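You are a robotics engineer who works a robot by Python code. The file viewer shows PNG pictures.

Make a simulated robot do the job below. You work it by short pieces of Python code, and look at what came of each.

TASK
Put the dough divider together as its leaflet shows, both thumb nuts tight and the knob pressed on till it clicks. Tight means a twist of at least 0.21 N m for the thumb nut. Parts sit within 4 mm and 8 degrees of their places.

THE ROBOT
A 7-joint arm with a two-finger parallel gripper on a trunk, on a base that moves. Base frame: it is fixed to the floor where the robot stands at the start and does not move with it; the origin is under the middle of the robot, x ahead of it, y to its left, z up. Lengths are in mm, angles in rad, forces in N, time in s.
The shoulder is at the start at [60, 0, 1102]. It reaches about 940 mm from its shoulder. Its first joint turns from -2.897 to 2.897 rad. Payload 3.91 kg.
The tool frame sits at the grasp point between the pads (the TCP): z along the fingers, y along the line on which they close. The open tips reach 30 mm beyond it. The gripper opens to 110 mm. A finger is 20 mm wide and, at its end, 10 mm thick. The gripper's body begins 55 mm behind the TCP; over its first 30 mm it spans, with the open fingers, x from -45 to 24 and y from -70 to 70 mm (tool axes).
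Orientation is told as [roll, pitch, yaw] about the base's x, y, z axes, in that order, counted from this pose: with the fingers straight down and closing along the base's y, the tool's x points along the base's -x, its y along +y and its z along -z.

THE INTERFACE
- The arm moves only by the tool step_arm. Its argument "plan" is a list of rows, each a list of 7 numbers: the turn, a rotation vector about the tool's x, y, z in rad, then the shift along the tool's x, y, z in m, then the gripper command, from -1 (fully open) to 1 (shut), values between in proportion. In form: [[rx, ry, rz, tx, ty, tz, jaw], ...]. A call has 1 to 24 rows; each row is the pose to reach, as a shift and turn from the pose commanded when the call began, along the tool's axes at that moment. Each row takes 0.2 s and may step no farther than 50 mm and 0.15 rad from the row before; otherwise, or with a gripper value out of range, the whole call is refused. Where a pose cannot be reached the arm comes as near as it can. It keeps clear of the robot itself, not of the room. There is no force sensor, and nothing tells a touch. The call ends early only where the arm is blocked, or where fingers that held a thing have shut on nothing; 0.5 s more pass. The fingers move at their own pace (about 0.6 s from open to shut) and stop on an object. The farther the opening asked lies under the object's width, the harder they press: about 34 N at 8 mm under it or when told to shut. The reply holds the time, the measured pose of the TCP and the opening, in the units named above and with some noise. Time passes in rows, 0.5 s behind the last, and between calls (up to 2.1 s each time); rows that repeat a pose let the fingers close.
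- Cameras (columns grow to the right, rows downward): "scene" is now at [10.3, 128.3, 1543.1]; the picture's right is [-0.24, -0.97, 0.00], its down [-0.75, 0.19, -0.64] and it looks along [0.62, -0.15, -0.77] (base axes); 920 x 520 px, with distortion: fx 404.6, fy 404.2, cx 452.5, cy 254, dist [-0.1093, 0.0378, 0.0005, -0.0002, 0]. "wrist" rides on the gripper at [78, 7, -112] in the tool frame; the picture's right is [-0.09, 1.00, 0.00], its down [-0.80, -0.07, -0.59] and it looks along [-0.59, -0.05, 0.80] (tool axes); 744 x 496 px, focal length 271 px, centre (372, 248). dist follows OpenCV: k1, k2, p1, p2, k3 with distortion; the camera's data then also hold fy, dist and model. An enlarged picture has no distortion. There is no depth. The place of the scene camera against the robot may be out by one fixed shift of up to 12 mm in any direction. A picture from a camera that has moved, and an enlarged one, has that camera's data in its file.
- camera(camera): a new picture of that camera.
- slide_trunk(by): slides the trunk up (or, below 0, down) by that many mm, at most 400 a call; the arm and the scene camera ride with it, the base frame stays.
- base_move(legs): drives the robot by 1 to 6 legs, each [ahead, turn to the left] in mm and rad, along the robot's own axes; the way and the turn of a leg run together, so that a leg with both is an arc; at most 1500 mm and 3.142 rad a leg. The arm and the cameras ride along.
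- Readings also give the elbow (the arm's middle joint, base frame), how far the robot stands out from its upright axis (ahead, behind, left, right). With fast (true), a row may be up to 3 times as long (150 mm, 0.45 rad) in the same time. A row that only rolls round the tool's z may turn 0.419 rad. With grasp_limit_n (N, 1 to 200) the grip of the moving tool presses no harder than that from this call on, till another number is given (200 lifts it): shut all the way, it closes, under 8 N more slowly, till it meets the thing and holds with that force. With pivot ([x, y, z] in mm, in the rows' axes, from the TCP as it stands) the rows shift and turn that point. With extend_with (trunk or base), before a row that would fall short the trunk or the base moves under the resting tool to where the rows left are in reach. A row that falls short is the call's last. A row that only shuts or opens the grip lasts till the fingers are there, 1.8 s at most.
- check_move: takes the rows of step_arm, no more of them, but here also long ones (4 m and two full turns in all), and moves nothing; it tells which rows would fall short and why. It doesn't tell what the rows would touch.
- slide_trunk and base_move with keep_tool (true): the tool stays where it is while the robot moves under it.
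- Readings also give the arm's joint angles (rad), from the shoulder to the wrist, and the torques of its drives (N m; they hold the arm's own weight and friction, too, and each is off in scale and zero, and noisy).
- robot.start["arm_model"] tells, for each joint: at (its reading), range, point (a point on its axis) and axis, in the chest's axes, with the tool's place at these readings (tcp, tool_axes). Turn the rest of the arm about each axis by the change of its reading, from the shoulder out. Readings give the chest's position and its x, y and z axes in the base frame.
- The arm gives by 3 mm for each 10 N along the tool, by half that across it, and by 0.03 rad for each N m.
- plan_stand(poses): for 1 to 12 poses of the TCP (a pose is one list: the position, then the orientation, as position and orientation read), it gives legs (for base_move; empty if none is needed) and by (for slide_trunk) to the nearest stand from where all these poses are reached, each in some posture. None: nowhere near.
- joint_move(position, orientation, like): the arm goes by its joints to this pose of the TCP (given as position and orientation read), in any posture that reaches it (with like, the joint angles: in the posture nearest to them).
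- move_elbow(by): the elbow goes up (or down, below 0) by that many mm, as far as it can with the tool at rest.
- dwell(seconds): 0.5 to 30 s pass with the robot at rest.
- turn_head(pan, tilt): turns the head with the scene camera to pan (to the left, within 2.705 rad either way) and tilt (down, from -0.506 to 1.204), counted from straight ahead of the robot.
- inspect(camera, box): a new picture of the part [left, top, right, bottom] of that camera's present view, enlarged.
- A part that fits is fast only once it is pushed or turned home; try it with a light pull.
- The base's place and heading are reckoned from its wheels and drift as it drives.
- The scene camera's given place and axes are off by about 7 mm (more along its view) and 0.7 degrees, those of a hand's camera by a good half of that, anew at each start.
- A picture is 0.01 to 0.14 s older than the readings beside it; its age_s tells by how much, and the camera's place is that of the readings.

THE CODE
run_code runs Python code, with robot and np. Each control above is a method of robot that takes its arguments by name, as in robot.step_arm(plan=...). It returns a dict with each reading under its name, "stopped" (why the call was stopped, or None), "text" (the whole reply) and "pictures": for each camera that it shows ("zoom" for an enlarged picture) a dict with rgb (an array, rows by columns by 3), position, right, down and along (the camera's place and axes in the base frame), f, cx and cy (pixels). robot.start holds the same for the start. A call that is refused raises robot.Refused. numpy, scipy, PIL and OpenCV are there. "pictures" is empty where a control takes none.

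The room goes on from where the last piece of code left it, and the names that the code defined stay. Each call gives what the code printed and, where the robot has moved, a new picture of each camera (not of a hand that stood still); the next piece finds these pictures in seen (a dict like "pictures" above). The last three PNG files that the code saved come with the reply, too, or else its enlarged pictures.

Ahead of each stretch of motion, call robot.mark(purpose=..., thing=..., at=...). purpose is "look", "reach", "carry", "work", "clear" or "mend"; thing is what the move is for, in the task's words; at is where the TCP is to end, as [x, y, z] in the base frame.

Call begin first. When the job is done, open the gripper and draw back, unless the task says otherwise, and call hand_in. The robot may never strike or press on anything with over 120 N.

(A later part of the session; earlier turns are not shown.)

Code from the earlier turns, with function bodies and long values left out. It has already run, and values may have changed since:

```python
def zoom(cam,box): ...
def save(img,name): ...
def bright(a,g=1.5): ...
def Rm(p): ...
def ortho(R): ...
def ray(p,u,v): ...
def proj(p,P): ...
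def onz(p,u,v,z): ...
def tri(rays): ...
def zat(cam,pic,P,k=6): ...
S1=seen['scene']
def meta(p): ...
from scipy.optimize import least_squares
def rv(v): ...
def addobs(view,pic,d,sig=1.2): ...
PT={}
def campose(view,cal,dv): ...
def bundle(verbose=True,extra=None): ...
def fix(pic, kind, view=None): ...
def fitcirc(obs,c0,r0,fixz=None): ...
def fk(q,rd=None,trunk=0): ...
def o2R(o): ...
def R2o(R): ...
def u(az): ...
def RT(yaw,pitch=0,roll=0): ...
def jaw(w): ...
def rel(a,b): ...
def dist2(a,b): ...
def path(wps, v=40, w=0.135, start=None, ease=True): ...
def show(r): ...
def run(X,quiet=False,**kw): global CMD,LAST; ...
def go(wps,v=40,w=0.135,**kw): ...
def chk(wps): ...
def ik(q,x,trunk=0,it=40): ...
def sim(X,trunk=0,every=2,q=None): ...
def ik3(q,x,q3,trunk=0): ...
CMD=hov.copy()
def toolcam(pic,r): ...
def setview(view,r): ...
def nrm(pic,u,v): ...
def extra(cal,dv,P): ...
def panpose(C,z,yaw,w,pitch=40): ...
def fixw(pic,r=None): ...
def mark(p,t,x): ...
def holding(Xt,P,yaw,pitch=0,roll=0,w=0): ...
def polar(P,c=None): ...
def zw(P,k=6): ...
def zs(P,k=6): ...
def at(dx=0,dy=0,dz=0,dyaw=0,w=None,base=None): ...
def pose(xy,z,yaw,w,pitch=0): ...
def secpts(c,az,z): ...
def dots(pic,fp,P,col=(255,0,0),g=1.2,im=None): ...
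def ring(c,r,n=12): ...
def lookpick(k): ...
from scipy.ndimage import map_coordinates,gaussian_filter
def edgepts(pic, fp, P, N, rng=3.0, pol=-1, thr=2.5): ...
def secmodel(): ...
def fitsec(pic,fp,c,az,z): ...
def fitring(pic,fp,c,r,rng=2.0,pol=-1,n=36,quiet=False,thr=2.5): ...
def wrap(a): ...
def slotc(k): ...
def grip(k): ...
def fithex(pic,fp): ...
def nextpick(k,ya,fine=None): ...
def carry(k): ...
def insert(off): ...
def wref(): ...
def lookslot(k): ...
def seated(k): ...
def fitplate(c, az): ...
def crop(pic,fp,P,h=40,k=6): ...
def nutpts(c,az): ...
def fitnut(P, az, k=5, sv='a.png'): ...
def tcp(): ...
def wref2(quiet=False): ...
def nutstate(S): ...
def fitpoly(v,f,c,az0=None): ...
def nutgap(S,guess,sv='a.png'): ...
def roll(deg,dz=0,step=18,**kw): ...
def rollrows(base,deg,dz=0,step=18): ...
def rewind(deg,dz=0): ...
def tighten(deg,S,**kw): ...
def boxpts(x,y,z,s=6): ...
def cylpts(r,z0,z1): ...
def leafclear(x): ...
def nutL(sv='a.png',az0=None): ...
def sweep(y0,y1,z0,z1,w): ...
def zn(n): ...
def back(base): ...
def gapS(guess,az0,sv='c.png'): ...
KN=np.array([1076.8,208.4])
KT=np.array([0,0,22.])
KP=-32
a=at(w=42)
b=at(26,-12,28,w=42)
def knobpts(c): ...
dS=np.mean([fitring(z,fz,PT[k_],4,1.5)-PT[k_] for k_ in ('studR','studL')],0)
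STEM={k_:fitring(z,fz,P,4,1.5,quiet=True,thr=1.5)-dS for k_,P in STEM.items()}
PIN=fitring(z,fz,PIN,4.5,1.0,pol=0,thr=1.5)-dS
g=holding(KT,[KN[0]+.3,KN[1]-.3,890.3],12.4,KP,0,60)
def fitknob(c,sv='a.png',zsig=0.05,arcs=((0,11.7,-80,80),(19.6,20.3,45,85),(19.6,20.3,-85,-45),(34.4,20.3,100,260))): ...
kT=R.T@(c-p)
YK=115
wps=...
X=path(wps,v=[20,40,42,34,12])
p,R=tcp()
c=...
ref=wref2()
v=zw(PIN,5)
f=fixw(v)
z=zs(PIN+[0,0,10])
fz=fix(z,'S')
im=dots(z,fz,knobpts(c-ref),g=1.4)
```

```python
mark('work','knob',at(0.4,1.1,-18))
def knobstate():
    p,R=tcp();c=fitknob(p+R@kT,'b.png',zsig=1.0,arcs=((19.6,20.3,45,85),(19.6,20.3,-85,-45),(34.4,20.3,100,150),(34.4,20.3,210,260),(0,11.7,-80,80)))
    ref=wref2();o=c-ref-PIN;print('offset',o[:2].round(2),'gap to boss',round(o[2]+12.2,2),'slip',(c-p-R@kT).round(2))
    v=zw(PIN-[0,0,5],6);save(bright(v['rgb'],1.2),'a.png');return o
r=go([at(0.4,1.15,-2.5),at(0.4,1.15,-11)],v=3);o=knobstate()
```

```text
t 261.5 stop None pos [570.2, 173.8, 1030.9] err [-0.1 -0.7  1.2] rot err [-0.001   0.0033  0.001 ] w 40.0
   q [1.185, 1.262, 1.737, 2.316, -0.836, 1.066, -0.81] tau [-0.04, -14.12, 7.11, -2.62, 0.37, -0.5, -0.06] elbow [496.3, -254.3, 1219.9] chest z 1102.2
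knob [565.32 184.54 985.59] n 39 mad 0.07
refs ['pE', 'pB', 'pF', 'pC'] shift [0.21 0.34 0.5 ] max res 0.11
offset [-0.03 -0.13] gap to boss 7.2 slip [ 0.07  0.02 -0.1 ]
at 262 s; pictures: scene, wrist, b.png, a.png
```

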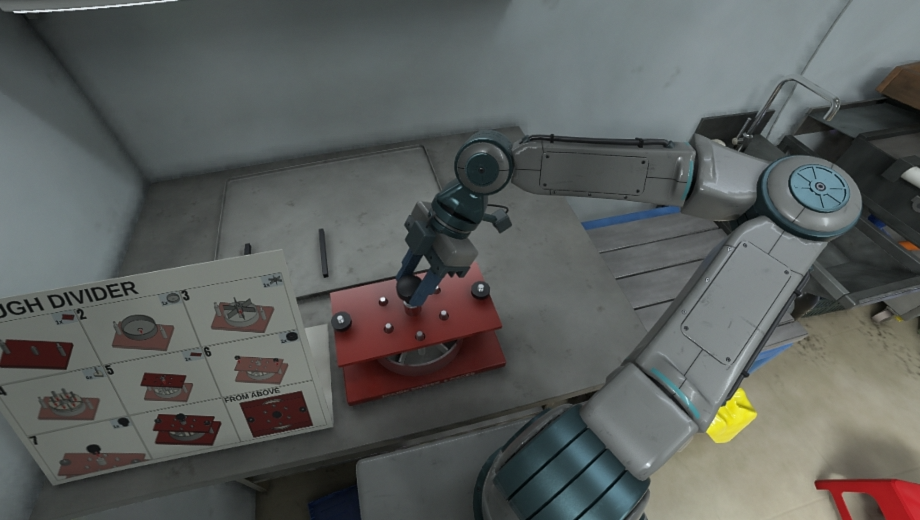

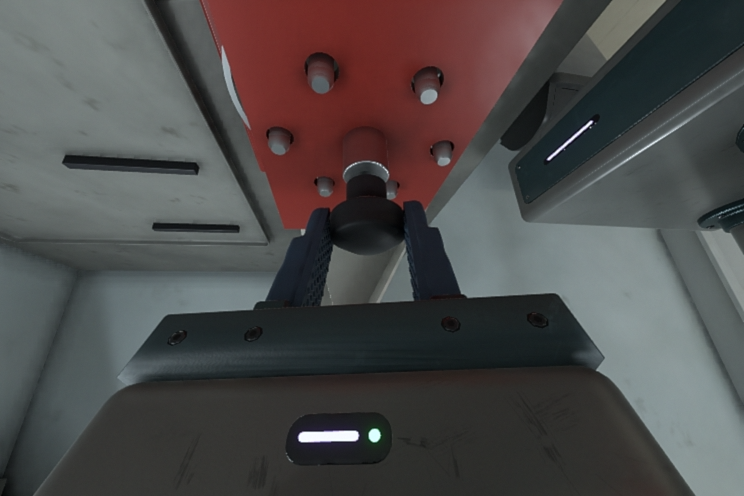

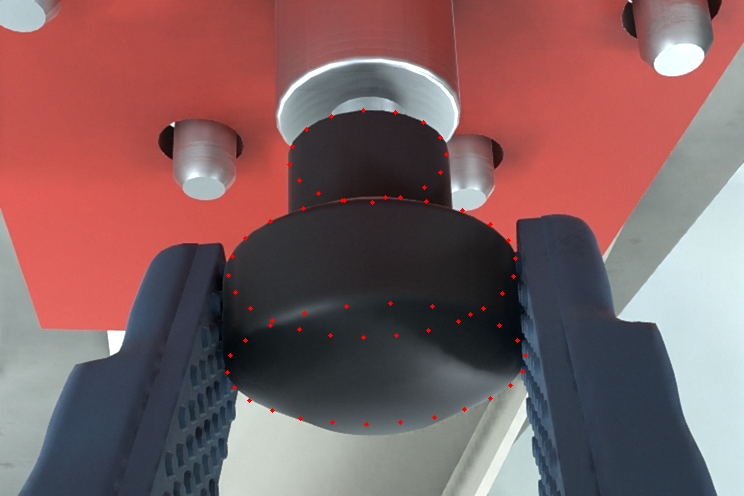

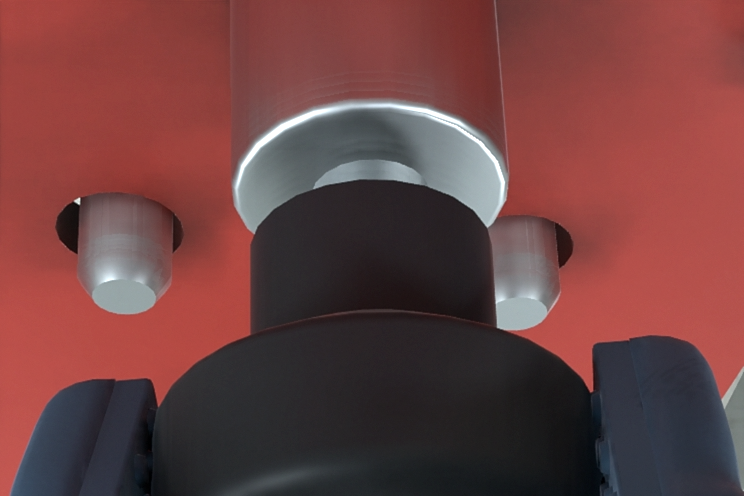

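```python
r=go([at(dz=-10)],v=2.5);o=knobstate()
```

```text
t 262.8 stop None pos [569.8, 173.5, 1024.1] err [-0.5 -1.   4.4] rot err [ 0.0055 -0.0012  0.0037] w 40.0
   q [1.185, 1.278, 1.723, 2.323, -0.859, 1.059, -0.808] tau [0.08, -14.7, 4.94, -2.08, -0.59, -0.03, 0.09] elbow [495.1, -254.5, 1218.0] chest z 1101.8
knob [566.43 182.21 979.62] n 37 mad 0.14
refs ['pE', 'pB', 'pF', 'pC'] shift [0.16 0.7  0.28] max res 0.13
offset [ 1.13 -2.83] gap to boss 1.44 slip [ 1.42 -2.3   0.68]
at 263 s; pictures: scene, wrist, b.png, a.png
```

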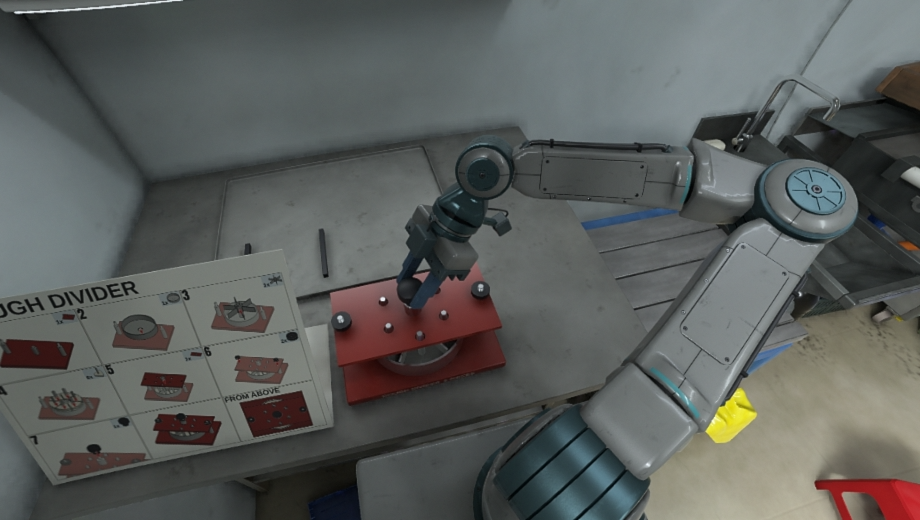

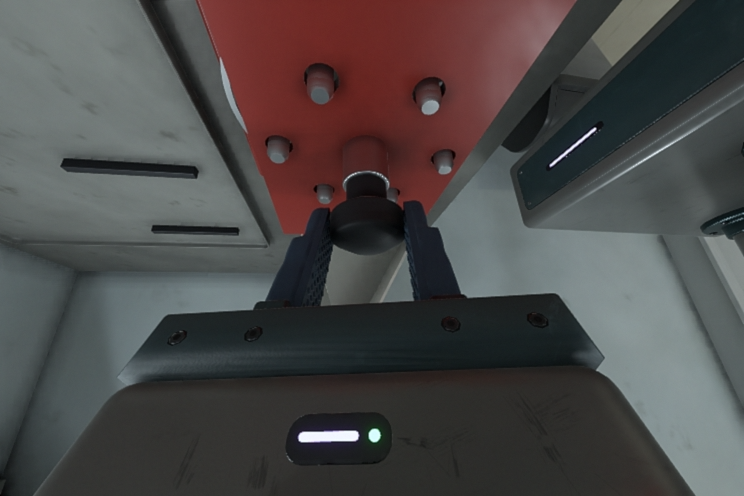

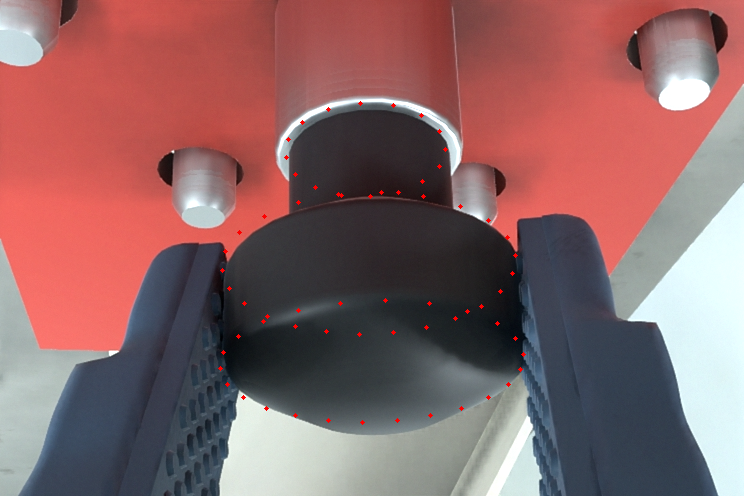

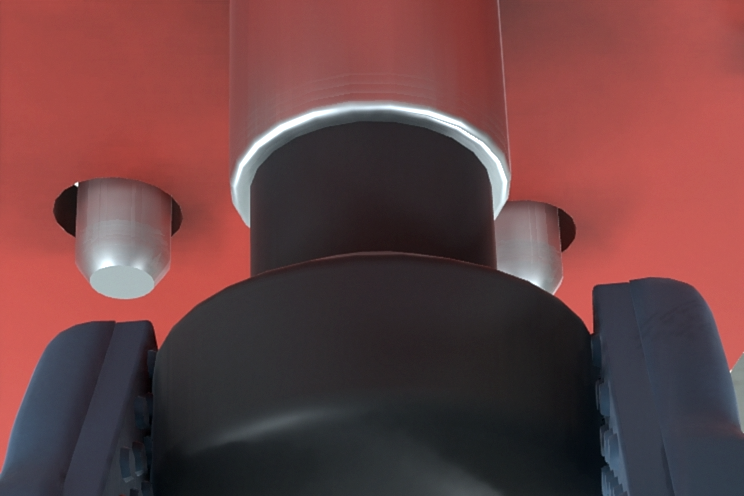

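```python
def neckgap(sv='a.png'):
    v=zw(PIN-[0,0,5],6);save(bright(v['rgb'],1.2),sv);g=v['rgb'].astype(float)
    col=g[60:260,364:380].mean(1);red=col[:,0]-col[:,1];lum=col.mean(1)
    i0=int(np.argmax(lum[:90]));d=np.gradient(gaussian_filter(lum,0.7));dark=i0+int(np.argmax(lum[i0:]<45));i1=dark-4+int(np.argmin(d[dark-4:dark+3]))
    print('boss rim row',60+i0,'neck edge row',60+i1,'diff',i1-i0)
    return v
neckgap('b.png');K0=zoom('wrist',[305,160,429,260])
r=go([at(dz=-6)],v=2);neckgap()
K1=zoom('wrist',[305,160,429,260]);save(bright(np.hstack([K0['rgb'],K1['rgb']]),1.3),'c.png')
```

```text
boss rim row 107 neck edge row 121 diff 14
t 263.7 stop None pos [569.8, 173.3, 1023.9] err [-0.5 -1.2 10.2] rot err [0.0133 0.0034 0.0023] w 40.0
   q [1.185, 1.285, 1.719, 2.321, -0.857, 1.056, -0.813] tau [0.03, -13.17, -1.33, 0.38, -1.93, 1.26, -0.05] elbow [494.3, -252.2, 1215.0] chest z 1102.9
boss rim row 107 neck edge row 121 diff 14
at 264 s; pictures: scene, wrist, b.png, a.png, c.png
```

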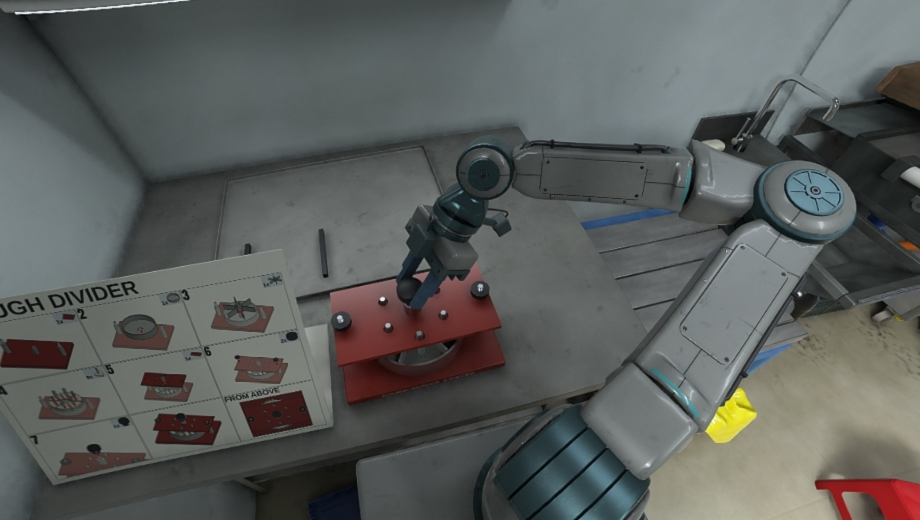

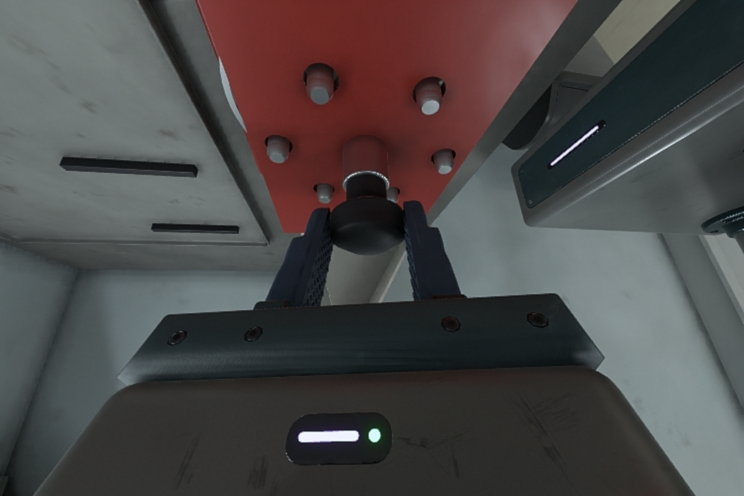

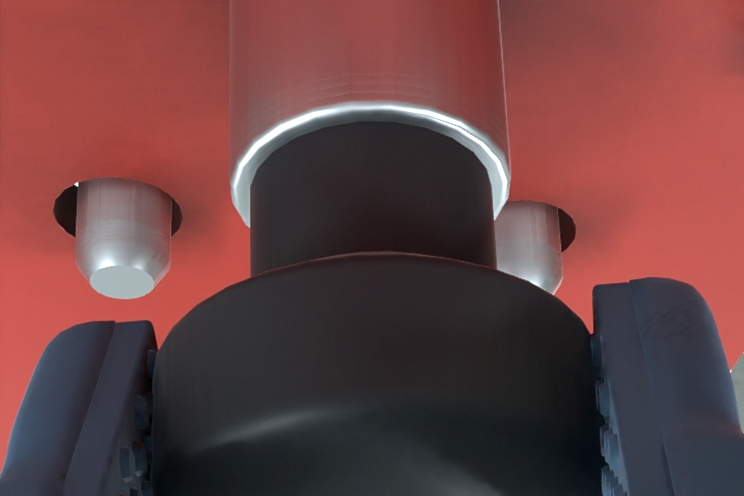

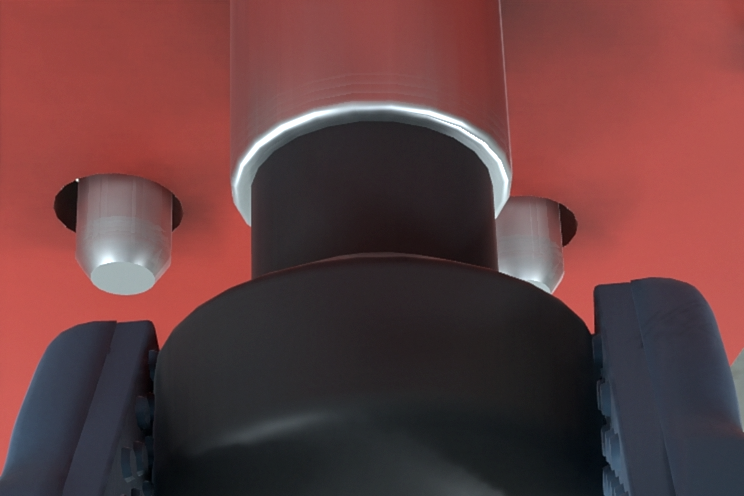

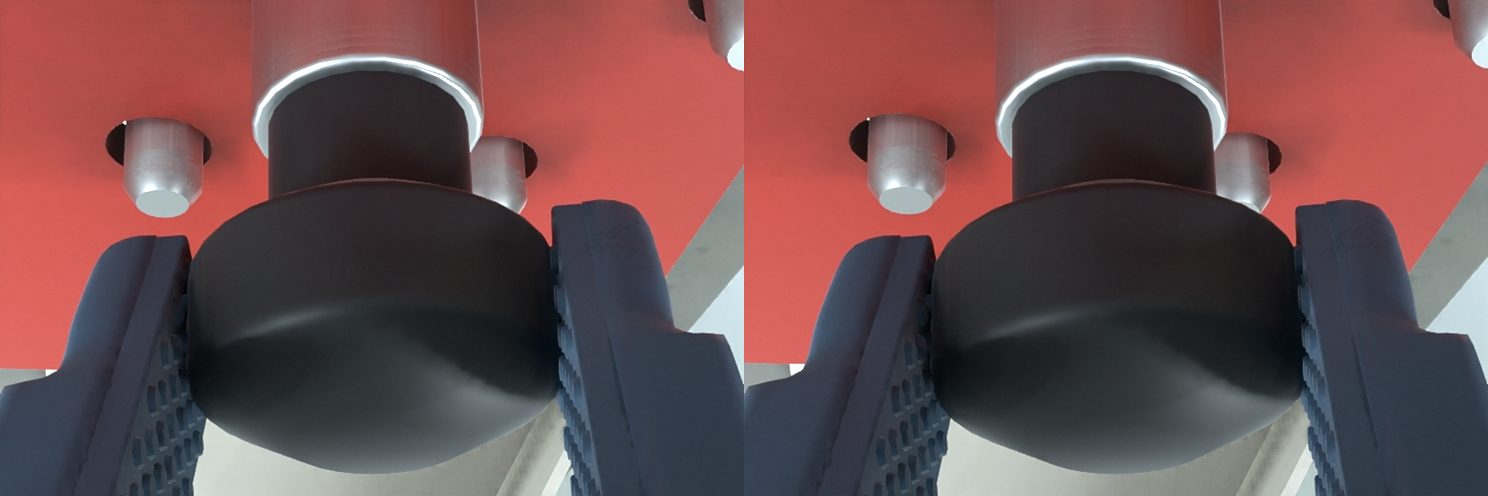

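```python
r=go([at(dz=12.3)],v=4);neckgap()
```

```text
t 264.7 stop None pos [569.7, 173.7, 1024.1] err [-0.6 -0.8 -1.9] rot err [-0.0006 -0.0022  0.0028] w 40.0
   q [1.185, 1.271, 1.724, 2.325, -0.855, 1.059, -0.806] tau [-1.02, -14.91, 9.84, -3.8, 0.96, -1.4, 0.16] elbow [498.9, -257.3, 1219.5] chest z 1101.5
boss rim row 107 neck edge row 121 diff 14
at 265 s; pictures: scene, wrist, a.png
```

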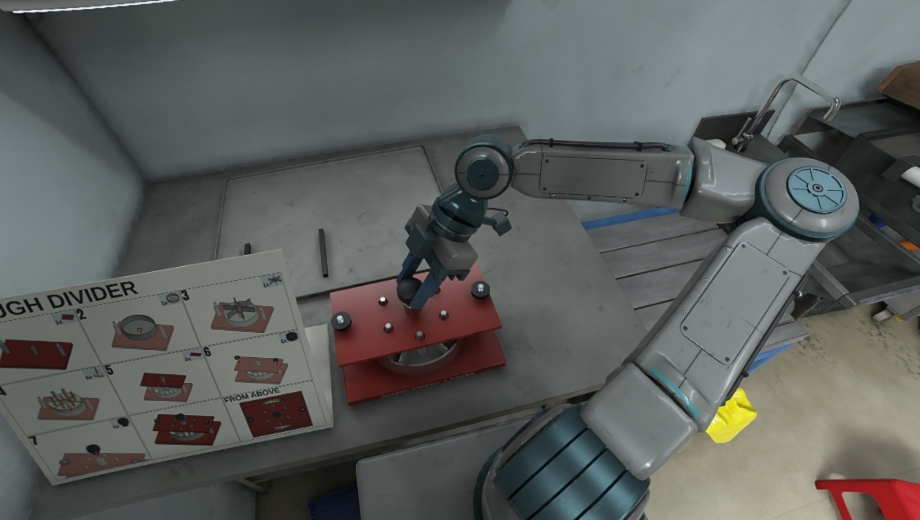

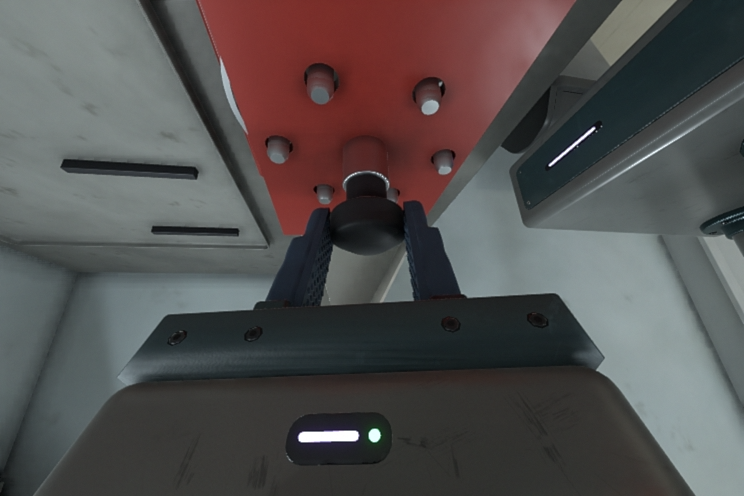

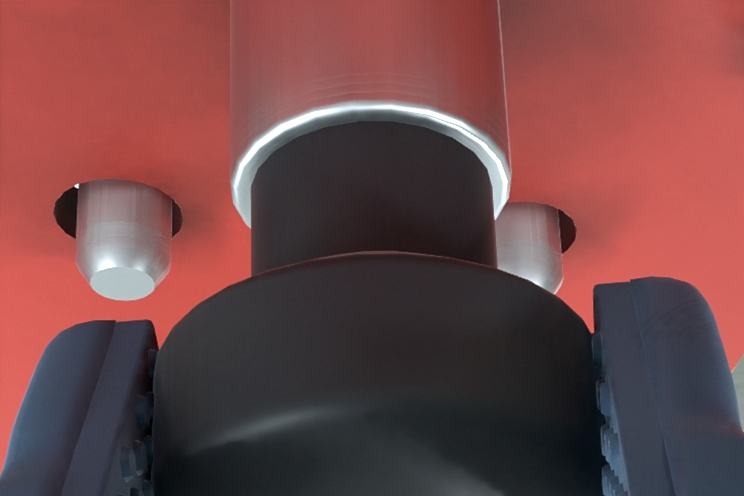

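```python
a0=at(dz=-2);a=at(w=64,base=a0);d=-RT(*CMD[3:6])[:,2]
b=at(*(40*d),w=80,base=a);e=at(*(170*d+[15,-45,0]),w=110,base=a)
mark('clear','knob',e)
r=run([a0,a]+list(path([b,e],v=[22,38],start=a)))
z=zs([565,185,950],4.2);fz=fix(z,'S');save(bright(z['rgb'],1.3),'a.png')
for k_ in ('studR','studL'):print(k_,(fitring(z,fz,PT[k_],4,1.5,quiet=True)-PT[k_]).round(2))
for k_ in STEM:
    try:print(k_,(fitring(z,fz,STEM[k_],4,1.5,thr=1.5)-slotc(k_))[:2].round(2))
    except Exception as ex:print(k_,'hidden')
Sn=robot.camera(camera='scene')['pictures']['scene']
save(np.vstack([S1['rgb'][120:520,:560],Sn['rgb'][120:520,:560]]),'b.png')
```

```text
t 267.2 stop None pos [623.1, 48.2, 1168.5] err [-0.3  0.3  0.3] rot err [ 0.0055 -0.0012 -0.0003] w 110.2
   q [1.381, 1.251, 2.007, 1.955, -0.597, 1.56, -1.059] tau [-0.31, -16.18, 7.37, -3.39, 0.49, -0.36, 0.03] elbow [428.7, -290.6, 1237.9] chest z 1101.8
studR [ 0.48 -0.09  0.  ]
studL [0.29 0.2  0.  ]
ring [530.59 222.87 962.3 ] r 4.04 n 36 mad 0.05
pD [ 0.67 -0.58]
ring [580.69 233.49 962.3 ] r 4.03 n 36 mad 0.05
pA [-0.26 -0.44]
ring [600.07 145.89 962.3 ] r 4.06 n 36 mad 0.05
pE [0.98 0.36]
ring [549.05 135.14 962.3 ] r 4.03 n 36 mad 0.05
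pB [0.99 0.08]
ring [513.95 174.08 962.3 ] r 4.03 n 36 mad 0.05
pF [0.48 0.06]
numpy/_core/fromnumeric.py:3860: RuntimeWarning: Mean of empty slice.
  return _methods._mean(a, axis=axis, dtype=dtype,
numpy/_core/_methods.py:144: RuntimeWarning: invalid value encountered in scalar divide
  ret = ret.dtype.type(ret / rcount)
ring [615.88 194.98 962.3 ] r 4.0 n 0 mad nan
pC [0.34 0.01]
at 267 s; pictures: scene, wrist, a.png, b.png
```

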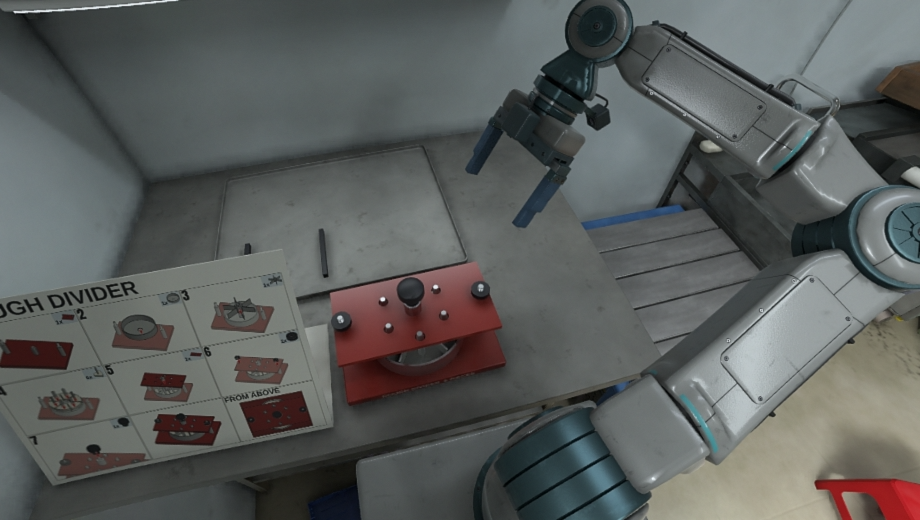

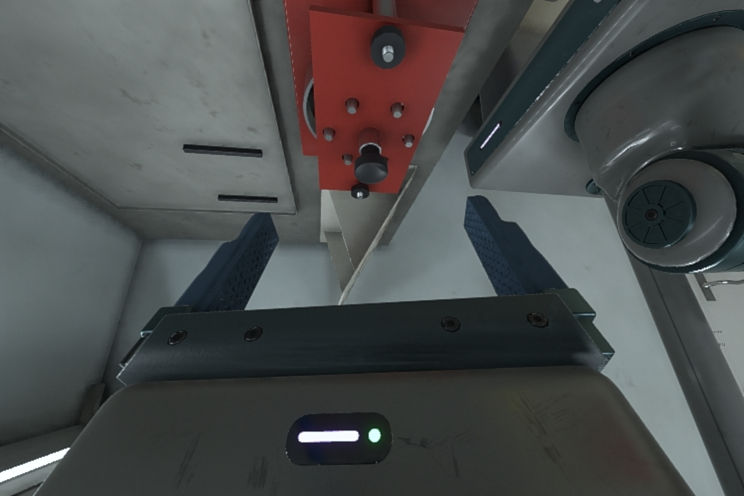

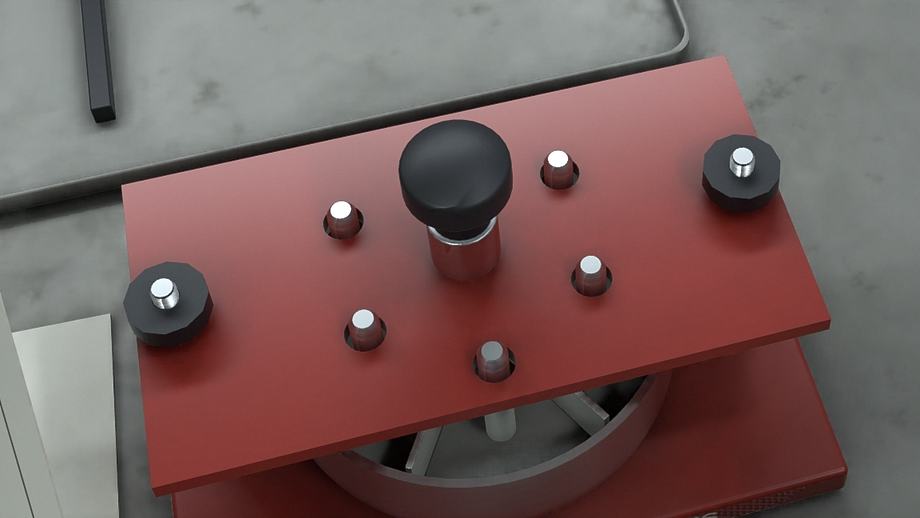

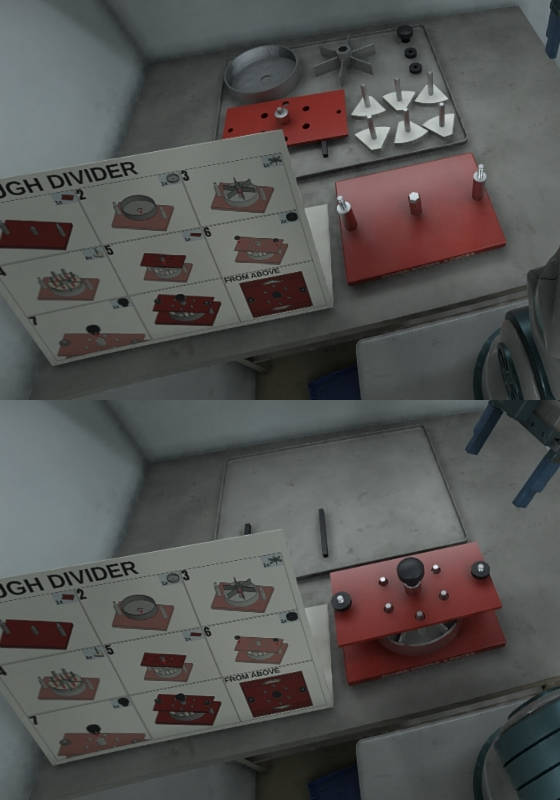

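Request:
hand_in()

```text
Handed in.
```

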